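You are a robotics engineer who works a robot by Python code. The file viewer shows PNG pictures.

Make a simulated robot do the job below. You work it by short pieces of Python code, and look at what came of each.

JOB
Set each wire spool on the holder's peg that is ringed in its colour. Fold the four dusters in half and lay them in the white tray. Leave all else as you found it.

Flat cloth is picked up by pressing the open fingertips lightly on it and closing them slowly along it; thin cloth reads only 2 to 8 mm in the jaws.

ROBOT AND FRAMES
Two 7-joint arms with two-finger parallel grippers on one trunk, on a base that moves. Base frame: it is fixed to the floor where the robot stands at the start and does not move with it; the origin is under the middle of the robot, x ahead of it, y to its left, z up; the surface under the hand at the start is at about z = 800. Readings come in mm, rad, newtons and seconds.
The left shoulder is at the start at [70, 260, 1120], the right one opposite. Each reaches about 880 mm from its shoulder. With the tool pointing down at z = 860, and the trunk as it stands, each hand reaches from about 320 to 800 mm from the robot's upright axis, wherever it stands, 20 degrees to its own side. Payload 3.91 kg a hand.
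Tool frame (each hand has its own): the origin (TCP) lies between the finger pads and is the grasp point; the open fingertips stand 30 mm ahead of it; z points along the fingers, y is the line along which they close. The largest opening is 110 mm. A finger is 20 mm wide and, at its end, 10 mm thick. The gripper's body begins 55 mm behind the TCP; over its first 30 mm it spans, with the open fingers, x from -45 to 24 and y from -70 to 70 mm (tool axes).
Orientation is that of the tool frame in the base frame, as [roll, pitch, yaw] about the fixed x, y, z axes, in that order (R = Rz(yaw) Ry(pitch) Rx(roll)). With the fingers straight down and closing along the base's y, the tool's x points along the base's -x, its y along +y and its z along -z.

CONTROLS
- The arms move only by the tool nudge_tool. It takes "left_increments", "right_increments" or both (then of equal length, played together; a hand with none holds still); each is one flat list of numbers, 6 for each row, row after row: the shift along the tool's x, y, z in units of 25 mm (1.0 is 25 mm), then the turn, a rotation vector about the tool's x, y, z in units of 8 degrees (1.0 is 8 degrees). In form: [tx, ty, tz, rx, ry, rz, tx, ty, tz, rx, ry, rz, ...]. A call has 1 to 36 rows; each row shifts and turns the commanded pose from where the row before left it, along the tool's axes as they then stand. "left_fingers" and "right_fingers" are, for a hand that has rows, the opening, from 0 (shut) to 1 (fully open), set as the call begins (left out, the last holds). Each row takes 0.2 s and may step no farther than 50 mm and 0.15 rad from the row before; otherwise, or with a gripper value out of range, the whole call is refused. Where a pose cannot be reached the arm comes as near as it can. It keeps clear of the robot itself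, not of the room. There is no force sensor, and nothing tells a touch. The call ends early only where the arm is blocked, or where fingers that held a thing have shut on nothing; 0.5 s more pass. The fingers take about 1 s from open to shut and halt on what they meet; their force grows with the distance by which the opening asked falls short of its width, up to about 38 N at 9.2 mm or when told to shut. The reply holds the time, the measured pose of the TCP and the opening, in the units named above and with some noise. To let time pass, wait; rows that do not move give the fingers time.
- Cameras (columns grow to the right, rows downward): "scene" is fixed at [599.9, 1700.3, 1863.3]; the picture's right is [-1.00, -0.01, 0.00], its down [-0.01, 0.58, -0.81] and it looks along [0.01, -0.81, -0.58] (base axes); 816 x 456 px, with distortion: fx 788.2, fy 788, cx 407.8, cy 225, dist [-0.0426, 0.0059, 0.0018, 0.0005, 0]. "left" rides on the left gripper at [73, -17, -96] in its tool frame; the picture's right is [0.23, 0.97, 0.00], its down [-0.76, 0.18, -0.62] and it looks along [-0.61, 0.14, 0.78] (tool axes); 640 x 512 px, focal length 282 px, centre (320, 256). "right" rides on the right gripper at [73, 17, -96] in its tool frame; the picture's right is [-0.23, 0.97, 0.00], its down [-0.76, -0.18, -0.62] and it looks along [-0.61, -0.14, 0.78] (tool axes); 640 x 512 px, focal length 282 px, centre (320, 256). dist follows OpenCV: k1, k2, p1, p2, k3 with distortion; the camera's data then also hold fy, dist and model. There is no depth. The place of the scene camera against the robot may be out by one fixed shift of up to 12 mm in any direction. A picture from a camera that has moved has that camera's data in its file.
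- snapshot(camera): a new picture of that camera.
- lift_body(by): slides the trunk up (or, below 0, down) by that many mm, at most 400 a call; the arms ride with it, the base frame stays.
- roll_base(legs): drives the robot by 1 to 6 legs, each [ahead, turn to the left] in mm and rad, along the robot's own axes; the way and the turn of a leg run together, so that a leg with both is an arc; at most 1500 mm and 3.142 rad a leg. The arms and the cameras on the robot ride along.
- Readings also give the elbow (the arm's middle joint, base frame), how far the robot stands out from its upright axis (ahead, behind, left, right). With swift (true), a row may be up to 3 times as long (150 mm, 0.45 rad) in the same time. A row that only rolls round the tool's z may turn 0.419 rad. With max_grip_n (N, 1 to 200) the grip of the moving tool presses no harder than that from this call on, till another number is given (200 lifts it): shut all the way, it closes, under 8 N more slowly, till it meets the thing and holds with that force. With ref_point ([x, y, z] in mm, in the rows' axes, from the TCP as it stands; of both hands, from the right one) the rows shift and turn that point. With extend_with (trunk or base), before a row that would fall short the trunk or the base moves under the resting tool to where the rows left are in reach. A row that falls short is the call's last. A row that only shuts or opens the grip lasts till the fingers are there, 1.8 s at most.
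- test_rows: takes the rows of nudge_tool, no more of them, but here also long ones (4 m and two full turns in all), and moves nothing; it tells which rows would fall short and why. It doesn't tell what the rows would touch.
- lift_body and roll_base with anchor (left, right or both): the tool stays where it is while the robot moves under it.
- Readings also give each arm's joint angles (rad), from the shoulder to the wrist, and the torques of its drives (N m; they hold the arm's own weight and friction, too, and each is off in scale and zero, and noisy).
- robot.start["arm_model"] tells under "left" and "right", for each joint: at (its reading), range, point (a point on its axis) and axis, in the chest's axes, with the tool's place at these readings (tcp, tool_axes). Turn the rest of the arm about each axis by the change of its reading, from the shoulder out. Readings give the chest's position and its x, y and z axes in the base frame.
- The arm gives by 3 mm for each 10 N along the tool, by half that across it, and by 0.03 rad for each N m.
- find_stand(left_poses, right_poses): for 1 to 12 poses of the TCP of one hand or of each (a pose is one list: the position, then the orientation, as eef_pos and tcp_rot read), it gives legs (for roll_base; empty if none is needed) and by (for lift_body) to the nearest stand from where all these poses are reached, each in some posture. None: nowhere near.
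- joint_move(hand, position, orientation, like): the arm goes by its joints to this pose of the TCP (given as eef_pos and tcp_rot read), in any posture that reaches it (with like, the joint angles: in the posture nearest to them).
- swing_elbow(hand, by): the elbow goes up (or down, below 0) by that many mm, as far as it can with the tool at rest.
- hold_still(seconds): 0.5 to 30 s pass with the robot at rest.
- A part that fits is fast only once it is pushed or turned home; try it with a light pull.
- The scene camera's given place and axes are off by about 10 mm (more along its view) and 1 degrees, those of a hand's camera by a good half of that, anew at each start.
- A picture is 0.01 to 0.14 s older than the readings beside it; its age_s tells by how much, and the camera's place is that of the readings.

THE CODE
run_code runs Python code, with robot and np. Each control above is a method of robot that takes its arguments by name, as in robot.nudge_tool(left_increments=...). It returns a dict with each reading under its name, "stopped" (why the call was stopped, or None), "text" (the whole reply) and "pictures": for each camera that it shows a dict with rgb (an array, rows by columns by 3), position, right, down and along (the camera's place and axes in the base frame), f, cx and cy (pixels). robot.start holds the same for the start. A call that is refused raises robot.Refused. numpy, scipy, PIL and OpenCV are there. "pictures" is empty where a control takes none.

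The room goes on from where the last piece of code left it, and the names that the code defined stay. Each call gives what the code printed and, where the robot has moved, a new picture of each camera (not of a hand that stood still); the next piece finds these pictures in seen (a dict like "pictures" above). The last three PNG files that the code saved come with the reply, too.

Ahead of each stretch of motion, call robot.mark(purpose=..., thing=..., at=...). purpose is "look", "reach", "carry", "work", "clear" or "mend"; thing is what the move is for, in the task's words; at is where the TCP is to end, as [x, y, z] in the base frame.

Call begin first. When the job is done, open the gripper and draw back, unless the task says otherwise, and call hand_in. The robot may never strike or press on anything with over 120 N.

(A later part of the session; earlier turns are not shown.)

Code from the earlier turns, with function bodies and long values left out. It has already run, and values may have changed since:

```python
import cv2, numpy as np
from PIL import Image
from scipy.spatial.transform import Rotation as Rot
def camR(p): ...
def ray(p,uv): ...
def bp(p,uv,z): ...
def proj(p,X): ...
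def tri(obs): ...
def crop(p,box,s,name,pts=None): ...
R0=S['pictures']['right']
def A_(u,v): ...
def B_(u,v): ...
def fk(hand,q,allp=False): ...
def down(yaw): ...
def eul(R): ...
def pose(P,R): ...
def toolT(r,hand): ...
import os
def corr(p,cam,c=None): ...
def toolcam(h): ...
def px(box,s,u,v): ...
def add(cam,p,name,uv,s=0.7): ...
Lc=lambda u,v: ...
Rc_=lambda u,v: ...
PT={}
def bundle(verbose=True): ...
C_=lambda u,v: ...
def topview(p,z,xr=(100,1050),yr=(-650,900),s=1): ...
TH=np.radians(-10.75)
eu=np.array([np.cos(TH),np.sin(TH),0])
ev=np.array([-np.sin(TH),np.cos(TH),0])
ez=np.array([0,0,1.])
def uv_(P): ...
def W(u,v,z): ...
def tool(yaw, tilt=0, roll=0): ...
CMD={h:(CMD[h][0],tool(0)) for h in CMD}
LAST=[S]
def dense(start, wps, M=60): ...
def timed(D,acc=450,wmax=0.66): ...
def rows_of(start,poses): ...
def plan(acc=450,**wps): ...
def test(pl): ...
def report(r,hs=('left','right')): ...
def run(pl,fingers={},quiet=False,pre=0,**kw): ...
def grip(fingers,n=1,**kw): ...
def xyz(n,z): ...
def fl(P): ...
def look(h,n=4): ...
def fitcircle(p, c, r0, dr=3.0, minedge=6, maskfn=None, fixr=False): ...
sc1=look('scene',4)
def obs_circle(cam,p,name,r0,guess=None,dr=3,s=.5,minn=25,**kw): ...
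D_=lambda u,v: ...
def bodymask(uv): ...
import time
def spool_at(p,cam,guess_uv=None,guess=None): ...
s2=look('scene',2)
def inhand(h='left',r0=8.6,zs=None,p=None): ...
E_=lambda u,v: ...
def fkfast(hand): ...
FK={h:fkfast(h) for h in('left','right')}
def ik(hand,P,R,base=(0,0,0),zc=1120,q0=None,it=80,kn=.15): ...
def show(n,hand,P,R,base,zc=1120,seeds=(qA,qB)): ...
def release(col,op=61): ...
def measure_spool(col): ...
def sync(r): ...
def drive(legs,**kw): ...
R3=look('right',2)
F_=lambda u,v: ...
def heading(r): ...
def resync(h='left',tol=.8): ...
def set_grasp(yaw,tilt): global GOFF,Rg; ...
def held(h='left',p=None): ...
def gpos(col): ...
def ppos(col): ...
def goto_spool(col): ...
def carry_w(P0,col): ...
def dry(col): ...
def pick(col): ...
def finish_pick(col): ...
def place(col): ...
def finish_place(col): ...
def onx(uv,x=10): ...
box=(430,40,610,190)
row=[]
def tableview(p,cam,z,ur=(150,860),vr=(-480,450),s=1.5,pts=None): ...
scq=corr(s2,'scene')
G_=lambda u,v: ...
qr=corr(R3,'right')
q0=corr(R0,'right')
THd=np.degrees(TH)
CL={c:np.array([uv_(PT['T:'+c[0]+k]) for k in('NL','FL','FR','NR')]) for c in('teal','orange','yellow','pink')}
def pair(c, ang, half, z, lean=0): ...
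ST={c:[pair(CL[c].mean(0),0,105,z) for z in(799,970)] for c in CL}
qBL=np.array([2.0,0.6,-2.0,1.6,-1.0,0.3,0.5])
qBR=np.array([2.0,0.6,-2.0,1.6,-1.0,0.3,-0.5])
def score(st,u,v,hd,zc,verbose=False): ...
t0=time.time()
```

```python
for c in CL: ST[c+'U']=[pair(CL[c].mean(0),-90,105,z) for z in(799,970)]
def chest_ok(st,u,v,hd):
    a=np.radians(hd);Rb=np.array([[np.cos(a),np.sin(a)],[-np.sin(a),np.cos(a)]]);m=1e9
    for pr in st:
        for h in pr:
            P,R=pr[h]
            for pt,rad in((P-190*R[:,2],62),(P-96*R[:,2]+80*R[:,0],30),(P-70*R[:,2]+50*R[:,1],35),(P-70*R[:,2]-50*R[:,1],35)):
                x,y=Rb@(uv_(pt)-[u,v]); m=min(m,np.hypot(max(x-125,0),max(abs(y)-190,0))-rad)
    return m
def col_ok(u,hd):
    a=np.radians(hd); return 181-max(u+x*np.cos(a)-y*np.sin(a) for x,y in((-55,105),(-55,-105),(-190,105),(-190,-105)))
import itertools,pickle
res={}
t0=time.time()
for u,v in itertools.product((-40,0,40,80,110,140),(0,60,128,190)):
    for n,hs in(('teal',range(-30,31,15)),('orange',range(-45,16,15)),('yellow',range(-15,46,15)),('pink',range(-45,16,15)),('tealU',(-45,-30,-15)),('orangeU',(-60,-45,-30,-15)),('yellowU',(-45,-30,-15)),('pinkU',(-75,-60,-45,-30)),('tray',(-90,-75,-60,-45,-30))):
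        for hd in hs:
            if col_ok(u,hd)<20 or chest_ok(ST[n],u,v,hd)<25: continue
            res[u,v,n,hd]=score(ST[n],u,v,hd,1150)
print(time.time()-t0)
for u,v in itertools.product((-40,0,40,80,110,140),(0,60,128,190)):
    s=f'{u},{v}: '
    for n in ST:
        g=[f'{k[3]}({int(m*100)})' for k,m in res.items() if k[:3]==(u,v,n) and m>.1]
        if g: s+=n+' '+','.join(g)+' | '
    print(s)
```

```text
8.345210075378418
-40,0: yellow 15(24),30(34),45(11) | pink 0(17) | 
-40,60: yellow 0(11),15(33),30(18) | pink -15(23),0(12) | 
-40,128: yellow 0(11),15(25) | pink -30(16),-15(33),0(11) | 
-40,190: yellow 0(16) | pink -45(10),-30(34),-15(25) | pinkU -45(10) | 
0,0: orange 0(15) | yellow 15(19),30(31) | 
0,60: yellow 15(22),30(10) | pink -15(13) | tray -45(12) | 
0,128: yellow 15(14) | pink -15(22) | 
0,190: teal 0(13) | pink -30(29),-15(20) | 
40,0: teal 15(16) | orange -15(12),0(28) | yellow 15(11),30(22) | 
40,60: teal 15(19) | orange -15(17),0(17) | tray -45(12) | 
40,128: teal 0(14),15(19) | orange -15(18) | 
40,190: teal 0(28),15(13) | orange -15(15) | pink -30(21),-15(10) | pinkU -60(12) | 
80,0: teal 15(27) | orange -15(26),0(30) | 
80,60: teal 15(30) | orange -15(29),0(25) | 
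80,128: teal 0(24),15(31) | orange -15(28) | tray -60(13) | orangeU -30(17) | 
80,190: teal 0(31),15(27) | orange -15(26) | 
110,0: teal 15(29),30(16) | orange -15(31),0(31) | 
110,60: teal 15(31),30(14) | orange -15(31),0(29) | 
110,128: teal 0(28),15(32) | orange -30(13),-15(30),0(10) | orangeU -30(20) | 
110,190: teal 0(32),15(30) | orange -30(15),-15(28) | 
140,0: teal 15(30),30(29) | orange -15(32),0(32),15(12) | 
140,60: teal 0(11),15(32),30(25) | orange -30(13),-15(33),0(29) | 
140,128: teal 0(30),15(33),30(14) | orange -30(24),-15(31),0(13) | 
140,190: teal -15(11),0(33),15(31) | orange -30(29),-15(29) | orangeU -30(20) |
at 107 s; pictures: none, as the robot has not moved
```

```python
print('current stand, heading -57'); score(ST['tray'],109,128,-57,1150,True)
print('0,60,-45'); score(ST['tray'],0,60,-45,1150,True)
for lean in(0,12,25):
    st=[pair((420,-420),-90,105,965,lean*.6),pair((420,-415),-90,105,915,lean*.8),pair((420,-305),-90,105,812,lean)]
    print('lean',lean)
    for u in(-60,-20,20,60,100):
        s=f'u={u}: '
        for v in(-60,0,40,80,128):
            best=(-9,0)
            for hd in range(-75,-19,7):
                if col_ok(u,hd)<20 or chest_ok(st,u,v,hd)<25: continue
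                best=max(best,(score(st,u,v,hd,1150),hd))
            s+=f'v={v} {best[1]} {best[0]:.2f} | '
        print(s)
```

```text
current stand, heading -57
   left [1.95, -0.0, -2.06, 1.01, -1.09, 0.45, 0.54] 0 0.38 [ 508. -202. 1275.]
   right [2.13, 0.13, -2.11, 1.67, -1.19, 0.28, 2.04] 0 0.27 [  20. -370. 1339.]
   left [1.82, 0.12, -1.95, 1.2, -1.02, 0.17, 0.58] 0 0.44 [ 553. -198. 1232.]
   right [2.02, 0.09, -2.13, 1.74, -1.2, 0.07, 2.16] 0 0.27 [  40. -384. 1300.]
   left [1.61, 0.44, -1.9, 1.78, -0.93, -0.31, 0.69] 0 0.54 [ 658. -138. 1156.]
   right [1.84, -0.19, -2.17, 1.92, -1.25, -0.17, 2.64] 0 0.21 [ 141. -353. 1231.]
0,60,-45
   left [1.91, -0.13, -2.21, 0.73, -1.03, 0.69, 0.26] 0 0.27 [ 404. -190. 1256.]
   right [2.15, 0.07, -2.13, 1.65, -1.21, 0.34, 2.27] 0 0.26 [  18. -416. 1343.]
   left [1.79, 0.03, -1.98, 0.95, -1.0, 0.34, 0.27] 0 0.43 [ 461. -171. 1220.]
   right [2.03, 0.02, -2.15, 1.7, -1.22, 0.16, 2.38] 0 0.24 [  46. -421. 1303.]
   left [1.6, 0.44, -1.88, 1.57, -0.86, -0.12, 0.33] 0 0.6 [ 576.  -71. 1150.]
   right [1.82, -0.28, -2.16, 1.73, -1.29, -0.02, 2.75] 0 0.12 [ 139. -361. 1223.]
lean 0
u=-60: v=-60 -47 0.09 | v=0 -54 0.03 | v=40 -61 -0.55 | v=80 -61 -1.12 | v=128 -75 -0.49 | 
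u=-20: v=-60 -40 0.23 | v=0 -54 0.13 | v=40 -61 0.03 | v=80 -61 -0.13 | v=128 -68 -0.85 | 
u=20: v=-60 -47 0.22 | v=0 -47 0.23 | v=40 -54 0.19 | v=80 -61 0.13 | v=128 -68 -0.34 | 
u=60: v=-60 -54 0.15 | v=0 -47 0.29 | v=40 -54 0.28 | v=80 -61 0.23 | v=128 -68 0.10 | 
u=100: v=-60 -54 0.15 | v=0 -54 0.33 | v=40 -54 0.32 | v=80 -54 0.15 | v=128 -54 -1.20 | 
lean 12
u=-60: v=-60 -33 0.12 | v=0 -47 0.06 | v=40 -54 -0.11 | v=80 -54 -0.64 | v=128 -61 -1.17 | 
u=-20: v=-60 -40 0.11 | v=0 -40 0.13 | v=40 -47 0.12 | v=80 -54 0.08 | v=128 -61 -0.26 | 
u=20: v=-60 -47 0.04 | v=0 -47 0.17 | v=40 -47 0.20 | v=80 -54 0.17 | v=128 -61 0.12 | 
u=60: v=-60 -47 -0.06 | v=0 -47 0.12 | v=40 -47 0.23 | v=80 -54 0.25 | v=128 -61 0.18 | 
u=100: v=-60 -54 -0.06 | v=0 -54 0.14 | v=40 -54 0.24 | v=80 -54 0.28 | v=128 -54 0.11 | 
lean 25
u=-60: v=-60 -33 0.00 | v=0 -40 0.01 | v=40 -40 -0.04 | v=80 -47 -0.17 | v=128 -54 -0.72 | 
u=-20: v=-60 -40 -0.26 | v=0 -40 0.05 | v=40 -40 0.10 | v=80 -47 0.08 | v=128 -54 0.04 | 
u=20: v=-60 -40 -0.28 | v=0 -47 -0.05 | v=40 -47 0.07 | v=80 -47 0.15 | v=128 -54 0.10 | 
u=60: v=-60 -47 -0.31 | v=0 -47 -0.11 | v=40 -47 0.05 | v=80 -47 0.15 | v=128 -54 0.18 | 
u=100: v=-60 -26 -0.45 | v=0 -54 -0.09 | v=40 -54 0.04 | v=80 -54 0.13 | v=128 -54 0.22 |
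at 107 s; pictures: none, as the robot has not moved
```

```python
def pair(c,ang,half,z,lean=0):
    a=np.radians(ang); l=np.array([-np.sin(a),np.cos(a)]); out={}
    ax=l[0]*eu+l[1]*ev
    R=Rot.from_rotvec(-np.radians(lean)*ax).as_matrix()@tool(ang+THd-90)
    for h,s in(('left',1),('right',-1)):
        out[h]=(W(*(np.array(c)+s*half*l),z)-30*R[:,2],R)
    return out
ST={c:[pair(CL[c].mean(0),0,105,z) for z in(799,970)] for c in CL}
ST['tray']=[pair((420,-420),-90,105,970,12),pair((420,-415),-90,105,915,18),pair((420,-305),-90,105,812,25)]
for n,u,v,hd in(('orange',109,128,-14),('tray',109,128,-55),('teal',109,128,10),('yellow',10,103,15),('pink',10,103,-20),('tray',10,103,-52)):
    print(n,round(score(ST[n],u,v,hd,1120),2),round(chest_ok(ST[n],u,v,hd)),round(col_ok(u,hd)))
base=(131.9,106,np.radians(-24.91));Rb=Rot.from_euler('z',base[2]).as_matrix()
qn=np.array(LAST[0]['left_joint angles'])
def sweep(q0,q1,hand='left'):
    for s in np.linspace(0,1,7):
        p,r,pts,ax=FK[hand](q0+(q1-q0)*s); P=Rb@p+[base[0],base[1],1120]; e=Rb@pts[3]+[base[0],base[1],1120]
        print('   %.2f'%s,uv_(P),round(P[2]),'z-axis',(Rb@r[:,2]).round(2).tolist(),'elbow',uv_(e),round(e[2]))
for start,end in((W(540,450,960),W(600,110,960)),(W(560,330,960),W(640,50,930))):
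    q0,e,m,_=ik('left',start,tool(-45),base,1120,qn,kn=.03); print(q0.round(2).tolist(),round(e),round(m,2))
    q1,e,m,_=ik('left',end,tool(THd-90),base,1120,qBL); print(q1.round(2).tolist(),round(e),round(m,2))
    sweep(q0,q1)
```

```text
orange 0.31 329 100
tray 0.2 210 18
teal 0.33 320 108
yellow 0.21 124 197
pink 0.17 124 187
tray 0.1 249 122
[-0.34, 2.2, 0.28, 2.42, -1.04, 0.3, 2.35] 0 0.1
[2.13, 0.22, -2.03, 1.9, -1.08, 0.41, 1.91] 0 0.38
   0.00 [540. 450.] 960 z-axis [-0.0, -0.0, -1.0] elbow [415.8 629. ] 1328
   0.17 [541.  471.8] 933 z-axis [-0.01, -0.31, -0.95] elbow [351.7 709.3] 1232
   0.33 [554.6 407.9] 893 z-axis [-0.1, -0.58, -0.81] elbow [368.6 721.2] 1110
   0.50 [568.8 288.9] 886 z-axis [-0.29, -0.68, -0.67] elbow [455.6 666.2] 1039
   0.67 [561.6 174.1] 907 z-axis [-0.46, -0.56, -0.69] elbow [557.3 565.4] 1061
   0.83 [556.2 110.7] 925 z-axis [-0.39, -0.3, -0.87] elbow [608.3 447.8] 1168
   1.00 [600. 110.] 960 z-axis [-0.0, -0.0, -1.0] elbow [570.  337.5] 1308
[-0.68, 2.45, 0.7, 2.38, -0.97, 0.3, 2.7] 0 0.12
[2.02, 0.06, -2.07, 1.59, -1.09, 0.44, 1.77] 0 0.37
   0.00 [560. 330.] 960 z-axis [-0.0, -0.0, -1.0] elbow [499.5 532.9] 1341
   0.17 [595.  450.5] 977 z-axis [0.08, -0.24, -0.97] elbow [390.7 669.2] 1289
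   0.33 [600.4 458.7] 916 z-axis [0.03, -0.55, -0.84] elbow [357.3 724. ] 1149
   0.50 [617.5 336.1] 865 z-axis [-0.18, -0.75, -0.64] elbow [428.7 680.6] 1028
   0.67 [610.2 170.4] 870 z-axis [-0.44, -0.67, -0.6] elbow [547.7 561.4] 1015
   0.83 [590.5  65.4] 888 z-axis [-0.46, -0.35, -0.82] elbow [617.8 411.8] 1120
   1.00 [640.  50.] 930 z-axis [-0.0, 0.0, -1.0] elbow [576.8 273.5] 1273
at 107 s; pictures: none, as the robot has not moved
```

```python
def midline(C):
    a=(C[0]+C[1])/2;b=(C[2]+C[3])/2;l=(a-b)/np.linalg.norm(a-b)
    return (a+b)/2,np.degrees(np.arctan2(-l[0],l[1])),np.linalg.norm(a-b)
c,ang,Ln=midline(CL['orange']);print(c,ang,Ln)
HALF=106
pr=pair(c,ang,HALF,799); hi=pair(c,ang,HALF,970)
P0=CMD['left'][0];Pr=CMD['right'][0]
pl=plan(left=[(np.r_[P0[:2],935],None,35,200),(W(545,450,1010),tool(-45),0,200)],
        right=[(Pr+(hi['right'][0]-Pr)*.45,tool(-59),30,200),(hi['right'][0],hi['right'][1],0,200)])
print(len(pl['left']),test(pl))
q1,e,m,_=ik('left',*hi['left'],base,1120,qBL);print(q1.round(2).tolist(),e,m)
```

```text
[643.9 -53.7] 2.1849932115820643 260.4500619036011
12 every row is in reach
[2.18, 0.05, -2.08, 1.57, -1.1, 0.6, 1.79] 1.3043830727131805e-13 0.3685447302035765
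at 107 s; pictures: scene
```

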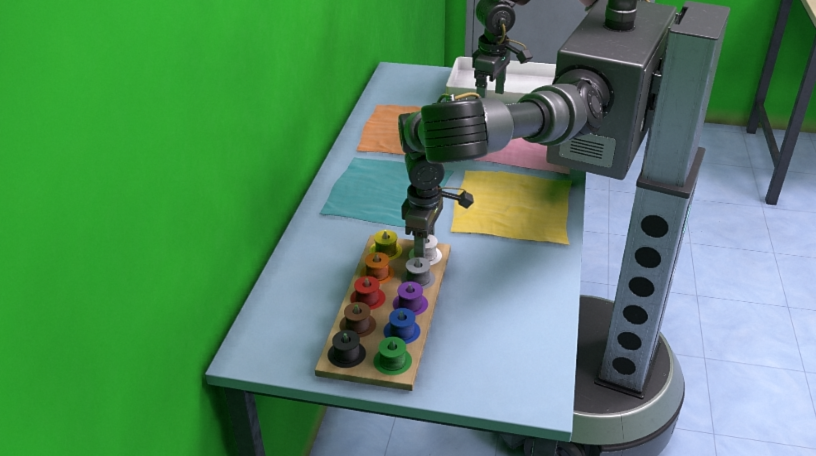

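```python
release('white')
robot.mark(purpose='reach',thing='orange duster',at=fl(pr['right'][0]))
r=run(pl,{'right':50})
sweep(np.array(r['left_joint angles']),q1)
```

```text
left [ 619.7  340.  1010.7] err [ 0.3 -0.4  0.7] rot [-0.   0.   0.3] w 60.8 q [-0.232, 2.22, 0.354, 2.367, -1.129, 0.466, 2.321] elb [504.0, 545.0, 1345.0]
right [ 606.7 -277.5  999.5] err [-0.1  0.1 -0.5] rot [0.1 0.1 0. ] w 50.0 q [2.093, 0.192, -2.089, 1.381, -1.271, 0.579, -2.285] elb [370.0, -342.0, 1295.0]
t 110.4 stopped None chest [131.8, 105.8, 1120.9] [130.5, 105.4, -0.433]
   0.00 [545.3 449.5] 1010 z-axis [0.0, 0.0, -1.0] elbow [393.6 629.3] 1345
   0.17 [556.2 475.7] 976 z-axis [-0.03, -0.37, -0.93] elbow [342.3 712.7] 1230
   0.33 [582.8 411. ] 927 z-axis [-0.15, -0.67, -0.73] elbow [377.4 717.5] 1101
   0.50 [606.3 280.4] 916 z-axis [-0.37, -0.73, -0.57] elbow [478.2 647.9] 1035
   0.67 [600.7 148.3] 935 z-axis [-0.54, -0.57, -0.62] elbow [579.  530.2] 1072
   0.83 [594.6  68.6] 954 z-axis [-0.45, -0.28, -0.85] elbow [612.8 398.4] 1190
   1.00 [639.9  52.3] 1000 z-axis [-0.0, -0.0, -1.0] elbow [550.5 279.1] 1323
at 110 s; pictures: scene, right, left
```

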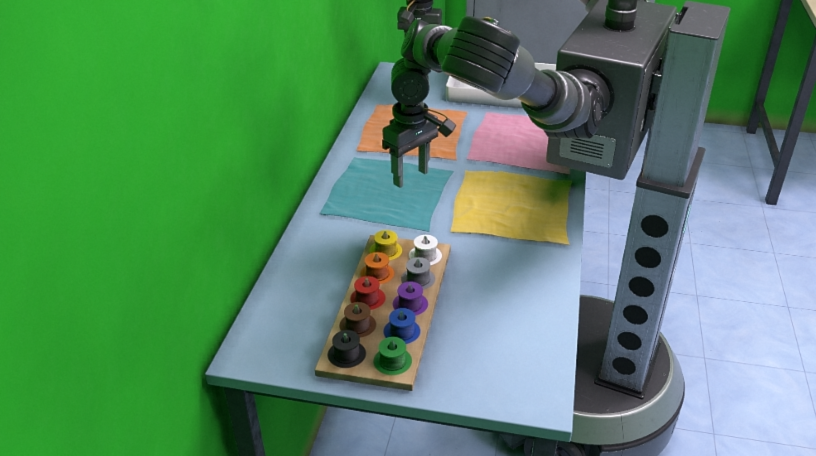

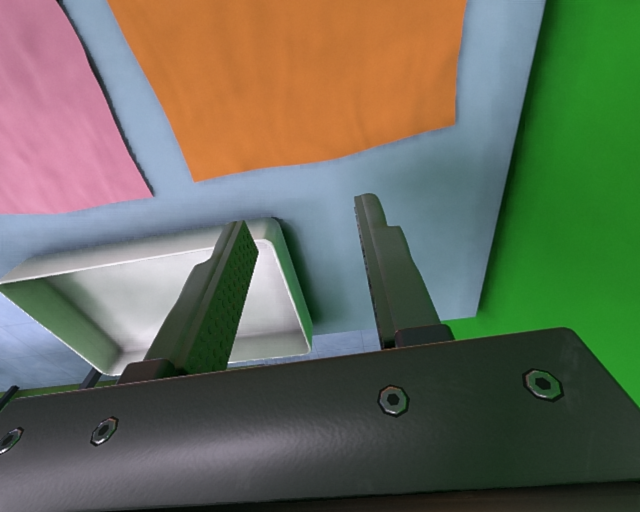

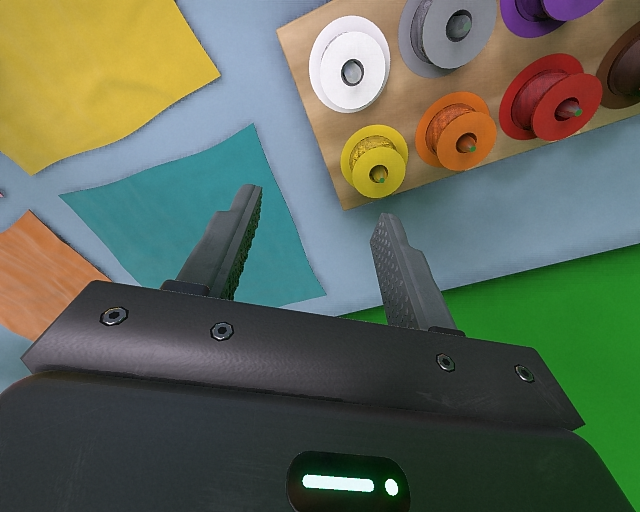

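```python
R4=look('right',2);q=corr(R4,'right')
print('oNR',uv_(bp(q,(195,181),800)),CL['orange'][3],'oFR',uv_(bp(q,(456,124),800)),CL['orange'][2],'pFR',uv_(bp(q,(153,196),800)))
tray=[W(u,v,846) for u,v in((250,-243),(591,-243),(591,-449),(250,-449))]
edge=np.vstack([np.linspace(tray[i],tray[(i+1)%4],12) for i in range(4)])
crop(R4,(0,100,480,400),3,'a.png',proj(q,np.vstack([edge,[PT['T:oNR'],PT['T:oFR'],PT['T:pFR']]])))
robot.mark(purpose='reach',thing='orange duster',at=fl(pr['left'][0]))
r=robot.joint_move(hand='left',position=fl(hi['left'][0]),orientation=fl(eul(hi['left'][1])),like=fl(q1))
LAST[0]=r;CMD['left']=hi['left'];report(r)
```

```text
oNR [ 515.4 -184.7] [ 518.  -189.1] oFR [ 779.7 -179.1] [ 779.7 -178.5] pFR [ 462. -192.]
Traceback (most recent call last):
  File "code42", line 8, in <module>
    r=robot.joint_move(hand='left',position=fl(hi['left'][0]),orientation=fl(eul(hi['left'][1])),like=fl(q1))
Refused: it found no way there; nothing moved
at 110 s; pictures: scene, a.png
```

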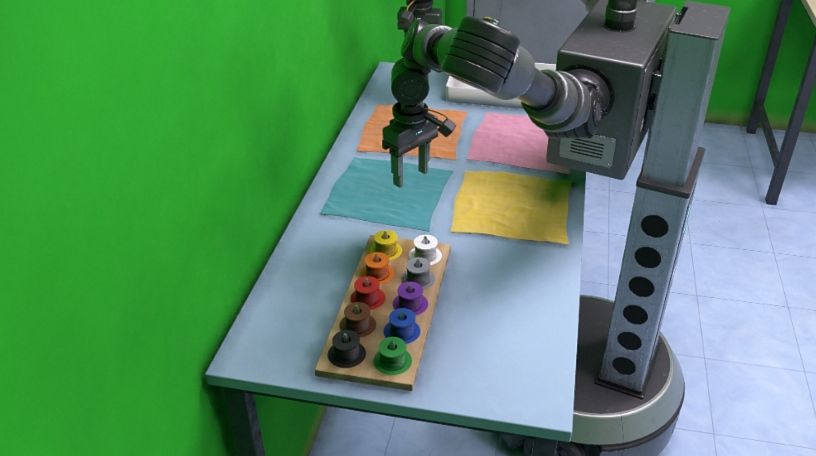

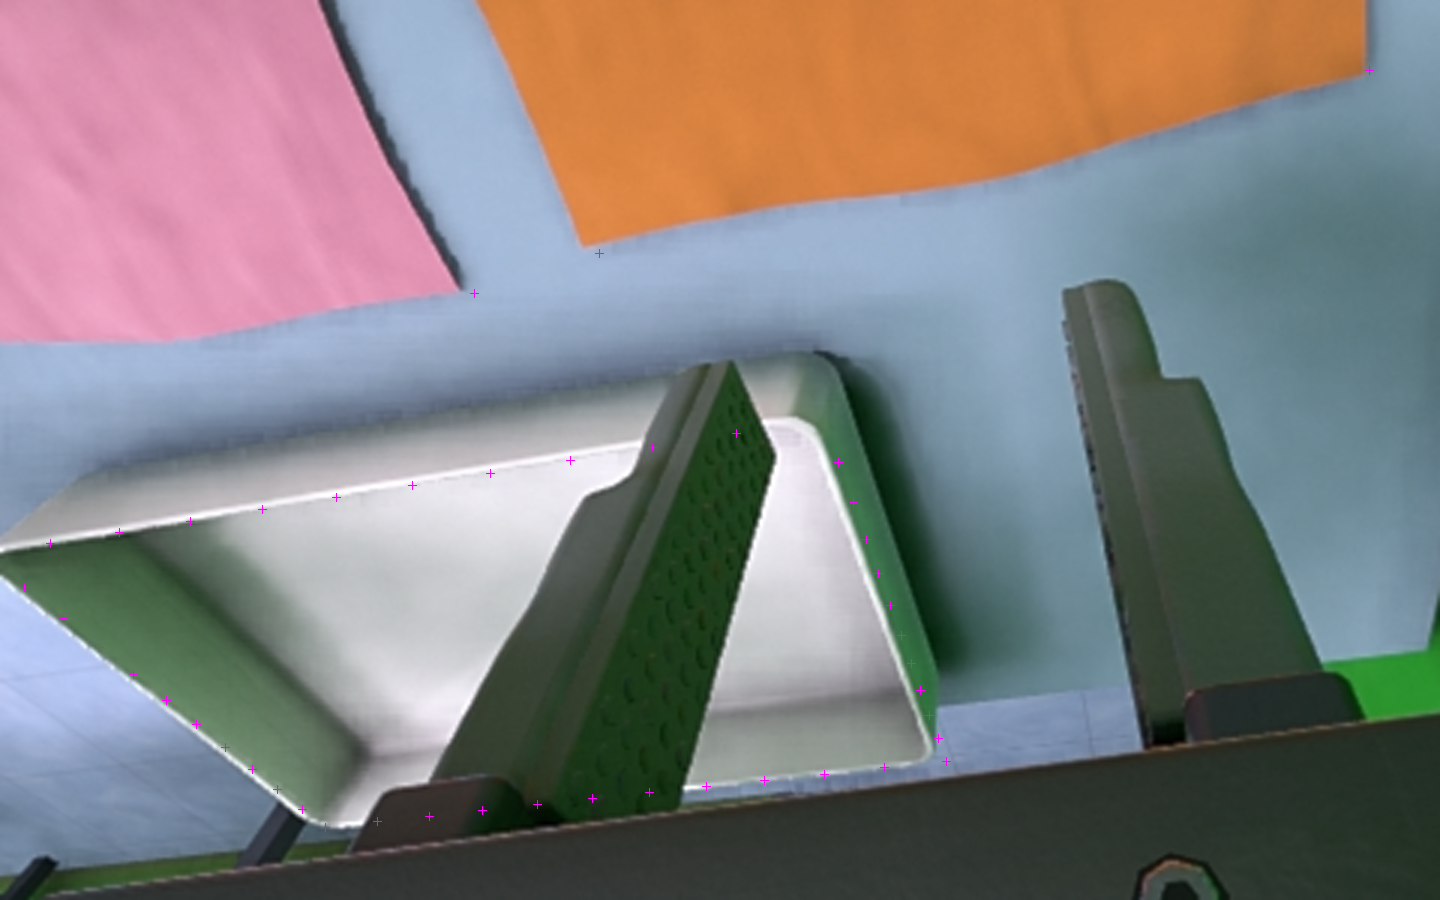

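```python
q0=np.array(LAST[0]['left_joint angles'])
def sweepinfo(q0,q1):
    Ps=[];low=[]
    for s in np.linspace(0,1,25):
        p,r,pts,ax=FK['left'](q0+(q1-q0)*s); P=Rb@p+[base[0],base[1],1120];R=Rb@r;Ps.append(P)
        pp=np.array([P+R@np.array(x) for x in[(10,45,30),(-10,45,30),(10,-45,30),(-10,-45,30),(24,70,-55),(24,-70,-55),(-45,70,-55),(-45,-70,-55),(105,-17,-90),(-65,0,-90)]])
        for x in pp: low.append(x[2]-(866 if uv_(x)[1]>440 else 800))
    Ps=np.array(Ps);d=Ps[-1]-Ps[0];d/=np.linalg.norm(d);t=np.clip((Ps-Ps[0])@d,0,np.linalg.norm(Ps[-1]-Ps[0]))
    return min(Ps[0,2],Ps[-1,2])-Ps[:,2].min(),np.linalg.norm(Ps-Ps[0]-t[:,None]*d,axis=1).max(),min(low)
for (u,v) in((640,52),(640,150),(680,250)):
  for z in(880,910,940,1000,1060):
    s=f'{u},{v},{z}: '
    for kn,seed in((.15,qBL),(.0,np.array([1.9,.9,-1.9,1.6,-1.3,.3,1.8])),(0,np.array([2.3,0,-2.3,1.6,-.8,.5,1.8]))):
        q,e,m,_=ik('left',W(u,v,z),hi['left'][1],base,1120,seed,kn=kn)
        s+=' | '+str(q.round(1).tolist())+' m%.2f '%m+str(np.round(sweepinfo(q0,q)))
    print(s)
```

```text
640,52,880:  | [1.9, 0.1, -2.1, 1.6, -1.1, 0.3, 1.8] m0.37 [ 28. 108. -10.] | [1.8, 0.1, -1.9, 1.5, -1.3, 0.2, 1.7] m0.18 [ 39. 120. -22.] | [2.1, -0.0, -2.3, 1.6, -0.8, 0.4, 1.9] m0.24 [26. 91. -1.]
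640,52,910:  | [2.0, 0.1, -2.1, 1.6, -1.1, 0.4, 1.8] m0.37 [ 39. 104.  -0.] | [1.9, 0.1, -1.9, 1.6, -1.3, 0.3, 1.7] m0.15 [ 51. 117. -14.] | [2.1, -0.0, -2.3, 1.6, -0.8, 0.5, 1.9] m0.26 [29. 89.  9.]
640,52,940:  | [2.0, 0.1, -2.1, 1.6, -1.1, 0.5, 1.8] m0.37 [ 53. 100.   7.] | [1.9, 0.1, -1.8, 1.5, -1.3, 0.4, 1.7] m0.12 [ 65. 115.  -7.] | [2.2, -0.0, -2.3, 1.6, -0.8, 0.6, 1.9] m0.28 [40. 87. 18.]
640,52,1000:  | [2.2, 0.1, -2.1, 1.6, -1.1, 0.6, 1.8] m0.37 [86. 96. 19.] | [2.0, 0.1, -1.8, 1.5, -1.4, 0.5, 1.7] m0.06 [ 98. 113.   7.] | [2.3, 0.0, -2.3, 1.6, -0.9, 0.7, 1.9] m0.30 [77. 86. 31.]
640,52,1060:  | [2.3, 0.0, -2.1, 1.5, -1.1, 0.8, 1.7] m0.36 [76. 96. 29.] | [2.1, 0.1, -1.8, 1.4, -1.5, 0.6, 1.6] m0.00 [ 88. 115.  18.] | [2.4, -0.0, -2.3, 1.5, -0.9, 0.8, 1.8] m0.31 [70. 88. 40.]
640,150,880:  | [1.9, 0.3, -2.1, 1.8, -1.1, 0.2, 1.8] m0.37 [ 26.  96. -12.] | [1.8, 0.4, -1.9, 1.8, -1.3, 0.2, 1.7] m0.17 [ 32. 106. -24.] | [2.1, 0.2, -2.4, 1.9, -0.8, 0.3, 1.9] m0.17 [27. 97. -3.]
640,150,910:  | [2.0, 0.3, -2.1, 1.8, -1.1, 0.3, 1.8] m0.36 [35. 92. -4.] | [1.9, 0.4, -1.9, 1.8, -1.3, 0.2, 1.7] m0.14 [ 43. 102. -15.] | [2.2, 0.2, -2.4, 1.9, -0.8, 0.4, 1.9] m0.19 [31. 95.  4.]
640,150,940:  | [2.1, 0.3, -2.1, 1.8, -1.1, 0.4, 1.8] m0.36 [48. 90.  3.] | [1.9, 0.4, -1.8, 1.8, -1.4, 0.3, 1.7] m0.11 [ 56. 100.  -6.] | [2.2, 0.2, -2.4, 1.9, -0.8, 0.4, 1.9] m0.21 [38. 93. 12.]
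640,150,1000:  | [2.2, 0.3, -2.1, 1.8, -1.1, 0.5, 1.8] m0.35 [80. 86. 17.] | [2.0, 0.4, -1.8, 1.8, -1.4, 0.4, 1.7] m0.04 [88. 96. 10.] | [2.3, 0.2, -2.3, 1.9, -0.8, 0.6, 1.8] m0.24 [74. 93. 25.]
640,150,1060:  | [2.3, 0.3, -2.1, 1.8, -1.1, 0.7, 1.7] m0.34 [70. 88. 38.] | [2.2, 0.3, -1.8, 1.7, -1.5, 0.6, 1.6] m0.00 [76. 96. 24.] | [2.5, 0.2, -2.3, 1.8, -0.9, 0.7, 1.8] m0.25 [66. 98. 36.]
680,250,880:  | [2.0, 0.5, -2.1, 1.8, -1.1, 0.2, 1.5] m0.32 [ 40. 100. -34.] | [1.9, 0.6, -2.0, 1.8, -1.3, 0.2, 1.5] m0.17 [ 40. 106. -41.] | [2.1, 0.4, -2.5, 1.9, -0.8, 0.3, 1.6] m0.03 [ 46. 128. -18.]
680,250,910:  | [2.0, 0.5, -2.2, 1.8, -1.1, 0.3, 1.5] m0.32 [ 50.  98. -25.] | [1.9, 0.6, -1.9, 1.8, -1.3, 0.2, 1.5] m0.13 [ 51. 104. -31.] | [2.2, 0.4, -2.5, 1.9, -0.8, 0.4, 1.6] m0.04 [ 53. 128. -11.]
680,250,940:  | [2.1, 0.5, -2.2, 1.8, -1.2, 0.4, 1.5] m0.31 [62. 98. -6.] | [2.0, 0.6, -1.9, 1.8, -1.4, 0.3, 1.5] m0.09 [ 64. 103. -21.] | [2.3, 0.4, -2.5, 1.9, -0.8, 0.4, 1.6] m0.05 [ 61. 129.  -3.]
680,250,1000:  | [2.3, 0.5, -2.2, 1.8, -1.2, 0.5, 1.5] m0.29 [ 94. 105.   7.] | [2.1, 0.6, -1.9, 1.8, -1.5, 0.4, 1.4] m0.01 [ 95. 101.  -3.] | [2.4, 0.4, -2.5, 1.8, -0.9, 0.6, 1.6] m0.07 [ 91. 134.  21.]
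680,250,1060:  | [2.4, 0.5, -2.2, 1.8, -1.2, 0.7, 1.5] m0.27 [ 83. 118.  18.] | [2.2, 0.5, -2.0, 1.7, -1.5, 0.6, 1.4] m0.00 [ 84. 105.  16.] | [2.5, 0.4, -2.5, 1.8, -0.9, 0.7, 1.5] m0.07 [ 82. 143.  31.]
at 110 s; pictures: none, as the robot has not moved
```

```python
best=[]
for u,v,z in itertools.product((620,),(100,180,250),(950,980,1010)):
    for ph in(15,30,45):
        R=Rot.from_rotvec(-np.radians(ph)*eu).as_matrix()@hi['left'][1]
        for seed in([1.9,.9,-1.7,1.8,-1.0,.3,1.8],[2.2,.6,-2.1,1.8,-.6,.5,1.8],[1.7,1.0,-1.3,1.8,-1.2,.3,1.8],[2.3,.8,-1.9,1.9,-.6,.4,2.0]):
            q,e,m,el=ik('left',W(u,v,z),R,base,1120,np.array(seed),kn=0)
            if e<1 and m>.1 and q[1]<1.35:
                si=sweepinfo(q0,q); best.append((si[2],si[0],si[1],(u,v,z,ph),q,m,R))
good=sorted([b for b in best if b[1]<40],key=lambda b:-b[0])
for b in good[:14]: print(np.round(b[:3]),b[3],b[4].round(2).tolist(),round(b[5],2))
print(good[0][6][:,2]@ev)
```

```text
[63. 38. 46.] (620, 250, 1010, 45) [1.59, 1.14, -1.27, 2.16, -1.04, 0.36, 1.5] 0.36
[50. 25. 52.] (620, 250, 980, 45) [1.52, 1.15, -1.29, 2.16, -0.99, 0.31, 1.45] 0.35
[47. 27. 52.] (620, 250, 980, 45) [1.8, 1.16, -1.68, 2.16, -0.82, 0.32, 1.47] 0.35
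[45. 33. 61.] (620, 180, 980, 45) [1.77, 0.97, -1.66, 2.16, -0.78, 0.2, 1.6] 0.36
[44. 34. 64.] (620, 180, 980, 45) [1.53, 0.96, -1.3, 2.15, -0.99, 0.18, 1.58] 0.36
[43. 32. 53.] (620, 250, 980, 45) [2.18, 1.09, -2.23, 2.17, -0.54, 0.34, 1.5] 0.34
[43. 34. 58.] (620, 180, 980, 45) [2.04, 0.93, -2.07, 2.16, -0.52, 0.21, 1.63] 0.35
[42. 31. 53.] (620, 250, 980, 45) [2.11, 1.11, -2.12, 2.17, -0.6, 0.33, 1.49] 0.34
[42. 37. 68.] (620, 100, 980, 45) [1.99, 0.71, -2.02, 2.1, -0.47, 0.11, 1.75] 0.42
[41. 34. 58.] (620, 180, 980, 45) [2.09, 0.91, -2.15, 2.16, -0.47, 0.22, 1.63] 0.35
[40. 37. 67.] (620, 100, 980, 45) [2.02, 0.69, -2.08, 2.1, -0.42, 0.12, 1.76] 0.42
[37. 13. 58.] (620, 250, 950, 45) [1.45, 1.15, -1.32, 2.15, -0.95, 0.26, 1.4] 0.36
[37. 36. 61.] (620, 250, 980, 30) [1.68, 1.0, -1.36, 2.15, -1.26, 0.28, 1.55] 0.21
[36. 20. 66.] (620, 180, 950, 45) [1.71, 0.97, -1.69, 2.15, -0.74, 0.15, 1.54] 0.36
-0.7071067811865475
at 110 s; pictures: none, as the robot has not moved
```

```python
b=[b for b in good if b[3]==(620,180,980,45)][0]
Pe,Re=W(620,180,980),b[6]
r=robot.joint_move(hand='left',position=fl(Pe),orientation=fl(eul(Re)),like=fl(b[4]))
LAST[0]=r;CMD['left']=(Pe,Re);report(r)
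CL['orange'][3]=(516,-186);CL['pink'][2]=(463.5,-193)
c,ang,Ln=midline(CL['orange'])
hv=pair(c,ang,HALF,860)
pl=plan(left=[(hv['left'][0]+[0,0,45],hv['left'][1],35,200),(*hv['left'],0,150)],right=[(hv['right'][0]+[0,0,45],hv['right'][1],35,200),(*hv['right'],0,150)])
print(len(pl['left']),test(pl))
```

```text
left [643.2  61.3 980. ] err [0.5 0.1 0. ] rot [ 0.2 -0.2 -0.1] w 60.8 q [1.726, 0.972, -1.595, 2.155, -0.82, 0.192, 1.595] elb [643.0, 481.0, 1156.0]
right [ 606.4 -277.3 1000.2] err [-0.4  0.3  0.2] rot [0.  0.  0.2] w 50.0 q [2.096, 0.192, -2.089, 1.384, -1.271, 0.581, -2.285] elb [369.0, -341.0, 1296.0]
t 114.8 stopped None chest [131.9, 105.8, 1120.1] [130.6, 105.4, -0.433]
10 every row is in reach
at 115 s; pictures: scene, left
```

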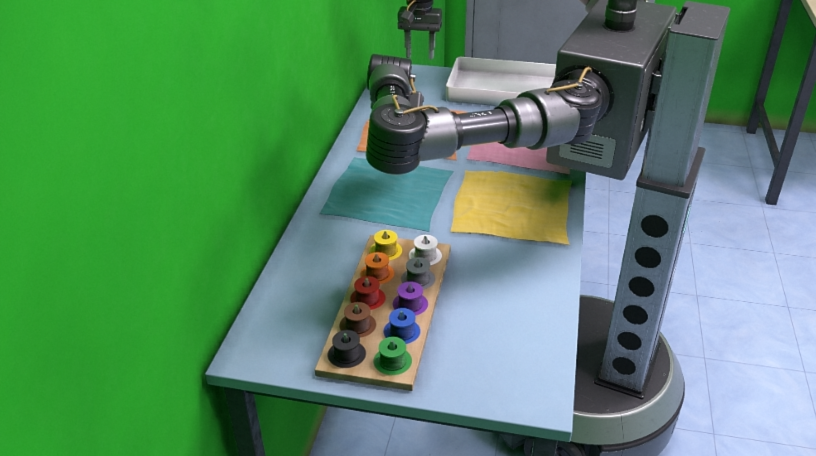

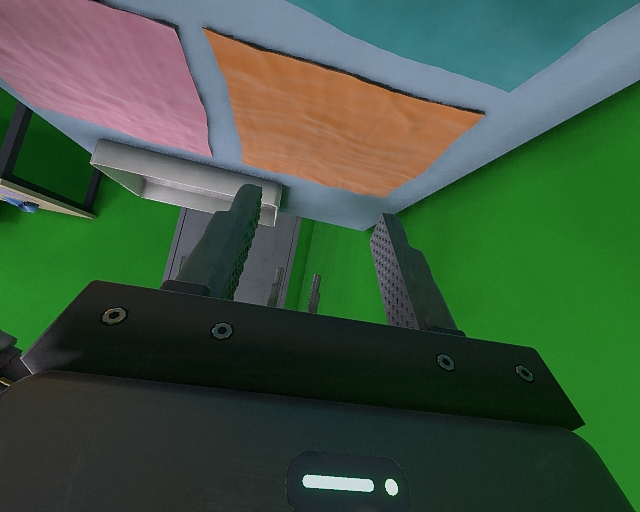

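```python
hv=pair(c,ang,HALF,835)
pl=plan(left=[(hv['left'][0]+[0,0,55],hv['left'][1],45,200),(*hv['left'],0,150)],right=[(hv['right'][0]+[0,0,55],hv['right'][1],45,200),(*hv['right'],0,150)])
r=run(pl,{'left':50,'right':50})
print(r['left_joint torques'],r['right_joint torques'])
pL=look('left',2);pR=look('right',2)
Image.fromarray(np.hstack([tableview(pL,'left',801,(480,820),(-220,120),2,CL['orange']),tableview(pR,'right',801,(480,820),(-220,120),2,CL['orange'])])).save('a.png')
```

```text
left [638.  -67.4 864.6] err [-0.4 -0.2 -0.4] rot [-0.1 -0.   0.1] w 49.7 q [1.812, 0.091, -1.951, 1.559, -1.213, 0.244, 1.747] elb [644.0, 161.0, 1201.0]
right [ 605.7 -277.1  864.6] err [-0.4 -0.4 -0.4] rot [-0.  -0.  -0.2] w 50.0 q [1.857, 0.209, -2.119, 1.426, -1.126, 0.346, -2.204] elb [394.0, -361.0, 1211.0]
t 117.3 stopped None chest [131.8, 105.8, 1121.1] [130.5, 105.4, -0.433]
[16.49, 0.26, 10.41, -2.5, 0.23, -0.07, 0.03] [22.86, 1.94, 8.04, -2.39, -0.03, 0.05, 0.04]
at 117 s; pictures: scene, right, left, a.png
```

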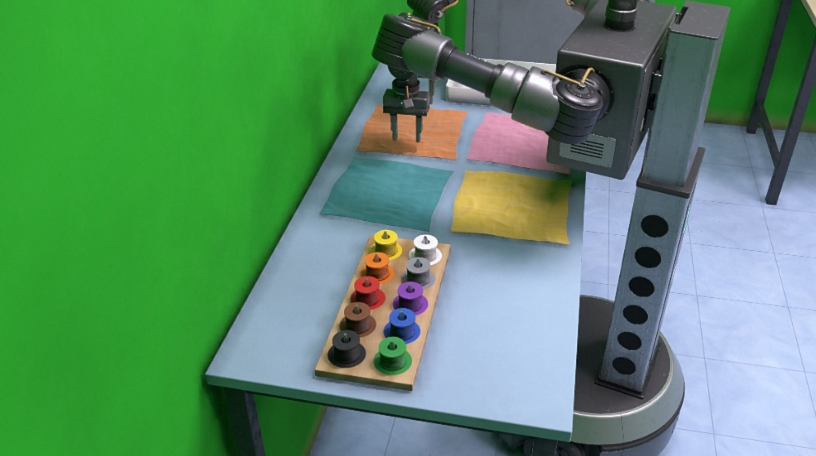

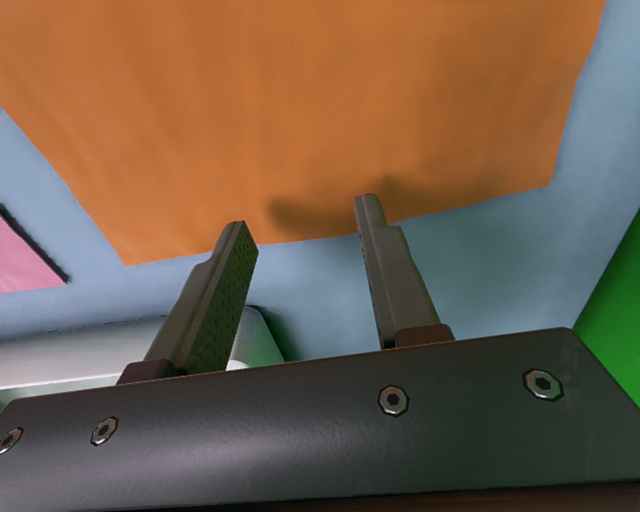

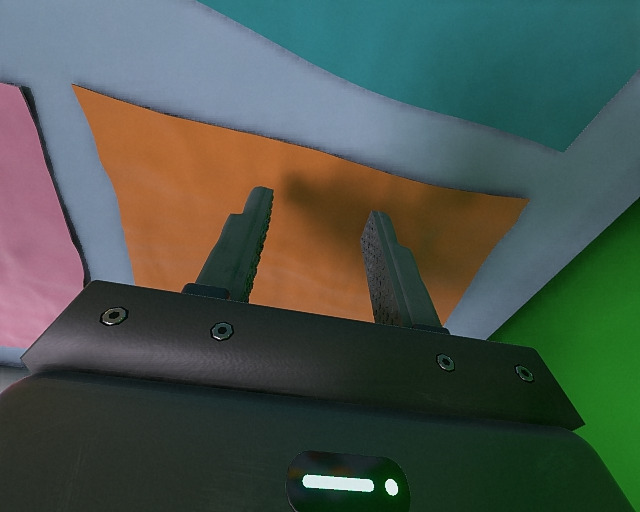

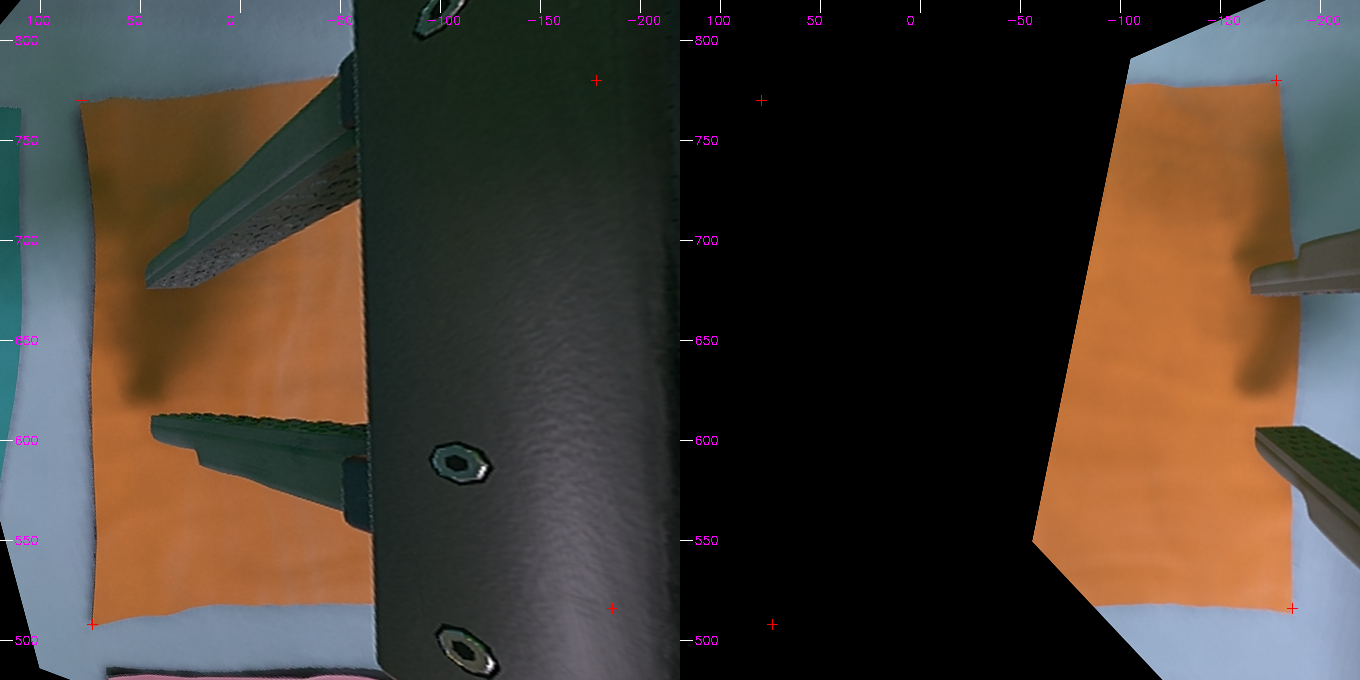

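```python
c=np.array([644.5,-57.]);ang=2.0
pr=pair(c,ang,HALF,798.5)
r=run(plan(**{h:[(pr[h][0]+[0,0,12],pr[h][1],5,80),(*pr[h],0,35)] for h in pr}))
print(r['left_joint torques'],r['right_joint torques'])
```

```text
left [638.4 -71.3 831.6] err [-0.3  0.1  3.1] rot [-0.2 -0.1  0.1] w 49.7 q [1.747, 0.072, -1.976, 1.515, -1.185, 0.197, 1.728] elb [645.0, 153.0, 1176.0]
right [ 606.1 -280.7  831.8] err [-0.3  0.3  3.3] rot [-0.  -0.1 -0.2] w 50.0 q [1.794, 0.206, -2.142, 1.395, -1.089, 0.305, -2.22] elb [400.0, -362.0, 1189.0]
t 118.6 stopped None chest [130.6, 106.4, 1121.3] [130.6, 105.4, -0.433]
[14.78, 0.05, 8.56, -3.22, 0.04, 0.02, -0.05] [20.06, 0.71, 6.75, -2.03, 0.05, 0.28, -0.01]
at 119 s; pictures: scene, right, left
```

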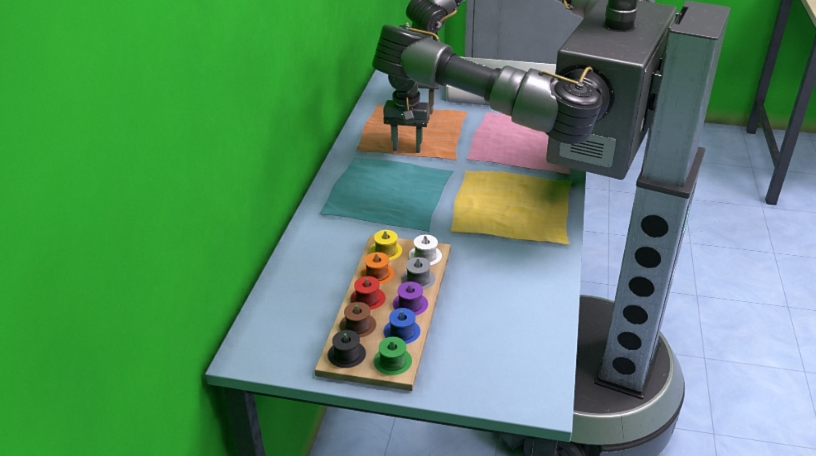

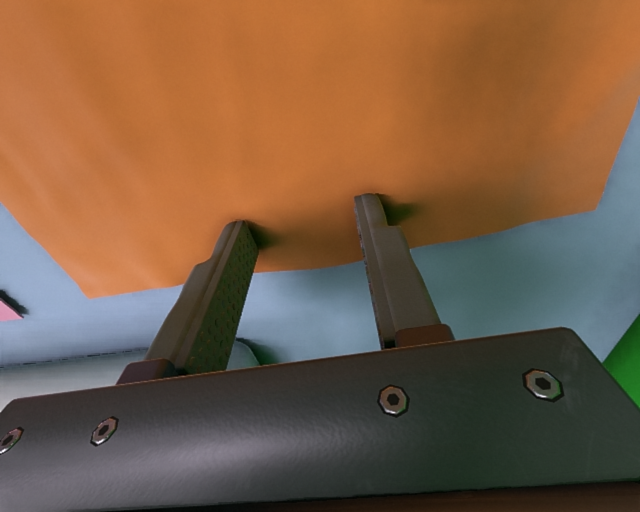

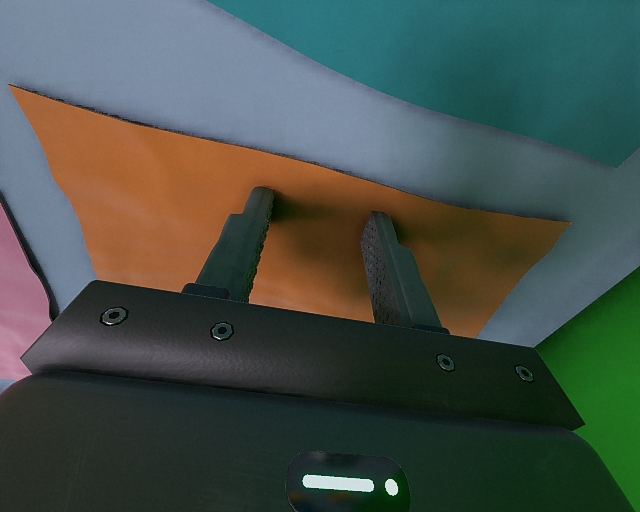

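```python
robot.mark(purpose='work',thing='orange duster',at=fl(pr['left'][0]))
r=grip({'left':0,'right':0},max_grip_n=7.5)
```

```text
left [638.  -72.  831.6] err [-0.7 -0.6  3.1] rot [ 0.2 -0.1  0.2] w 2.5 q [1.747, 0.066, -1.976, 1.508, -1.192, 0.199, 1.731] elb [644.0, 151.0, 1176.0]
right [ 606.2 -280.   831.7] err [-0.2  1.   3.2] rot [-0.  -0.3 -0.1] w 2.5 q [1.796, 0.208, -2.14, 1.401, -1.086, 0.298, -2.218] elb [399.0, -363.0, 1188.0]
t 122.5 stopped None chest [130.7, 106.5, 1121.1] [130.6, 105.4, -0.433]
at 122 s; pictures: scene, right, left
```

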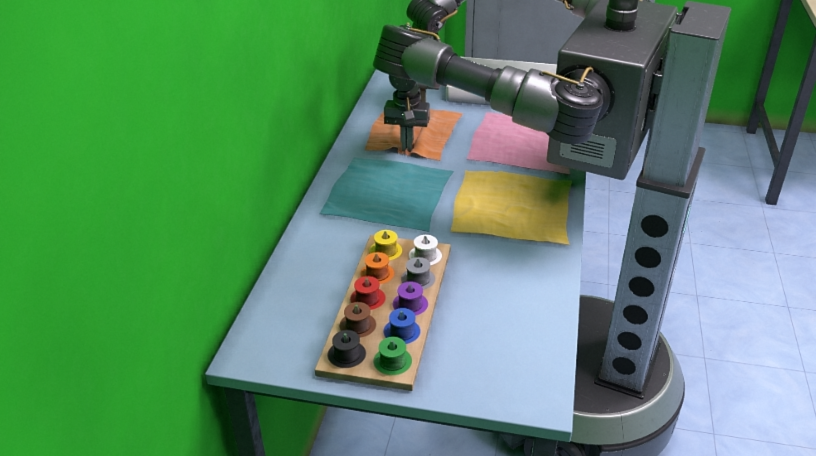

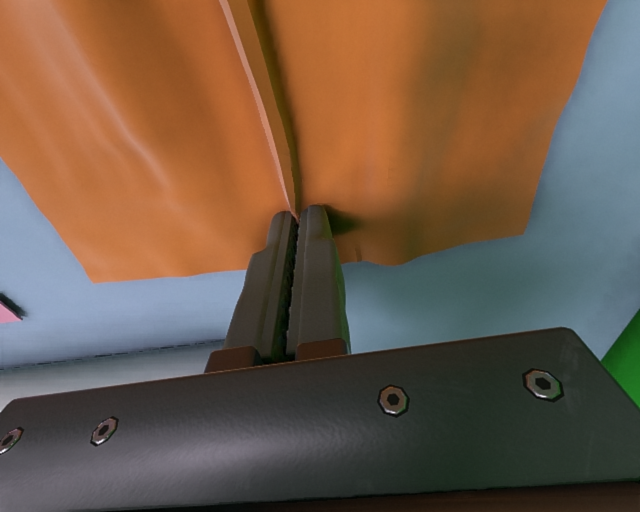

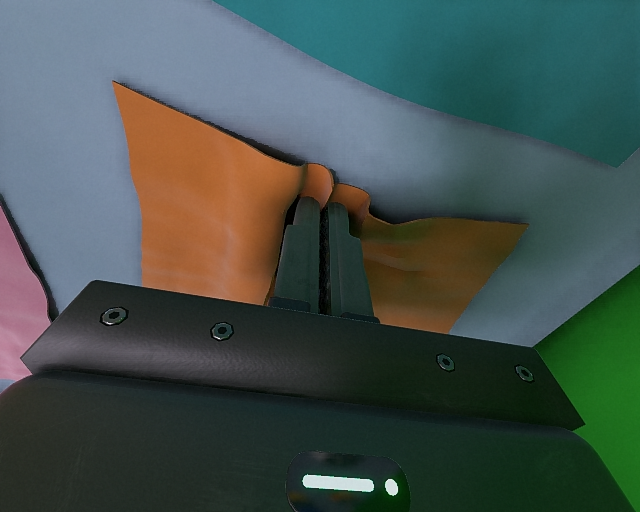

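```python
pL=look('left',2);pR=look('right',2);ps=look('scene',3)
crop(pL,(220,130,440,320),4,'t.png');a=np.array(Image.open('t.png'))
crop(pR,(190,100,410,290),4,'t.png');b_=np.array(Image.open('t.png'));os.remove('t.png')
Image.fromarray(np.hstack([a,b_])).save('a.png')
crop(ps,(350,95,480,175),10,'b.png')
Image.fromarray(np.hstack([tableview(pL,'left',801,(480,820),(-220,120),2,CL['orange']),tableview(pR,'right',801,(480,820),(-220,120),2,CL['orange'])])).save('c.png')
```

```text
at 122 s; pictures: a.png, b.png, c.png
```

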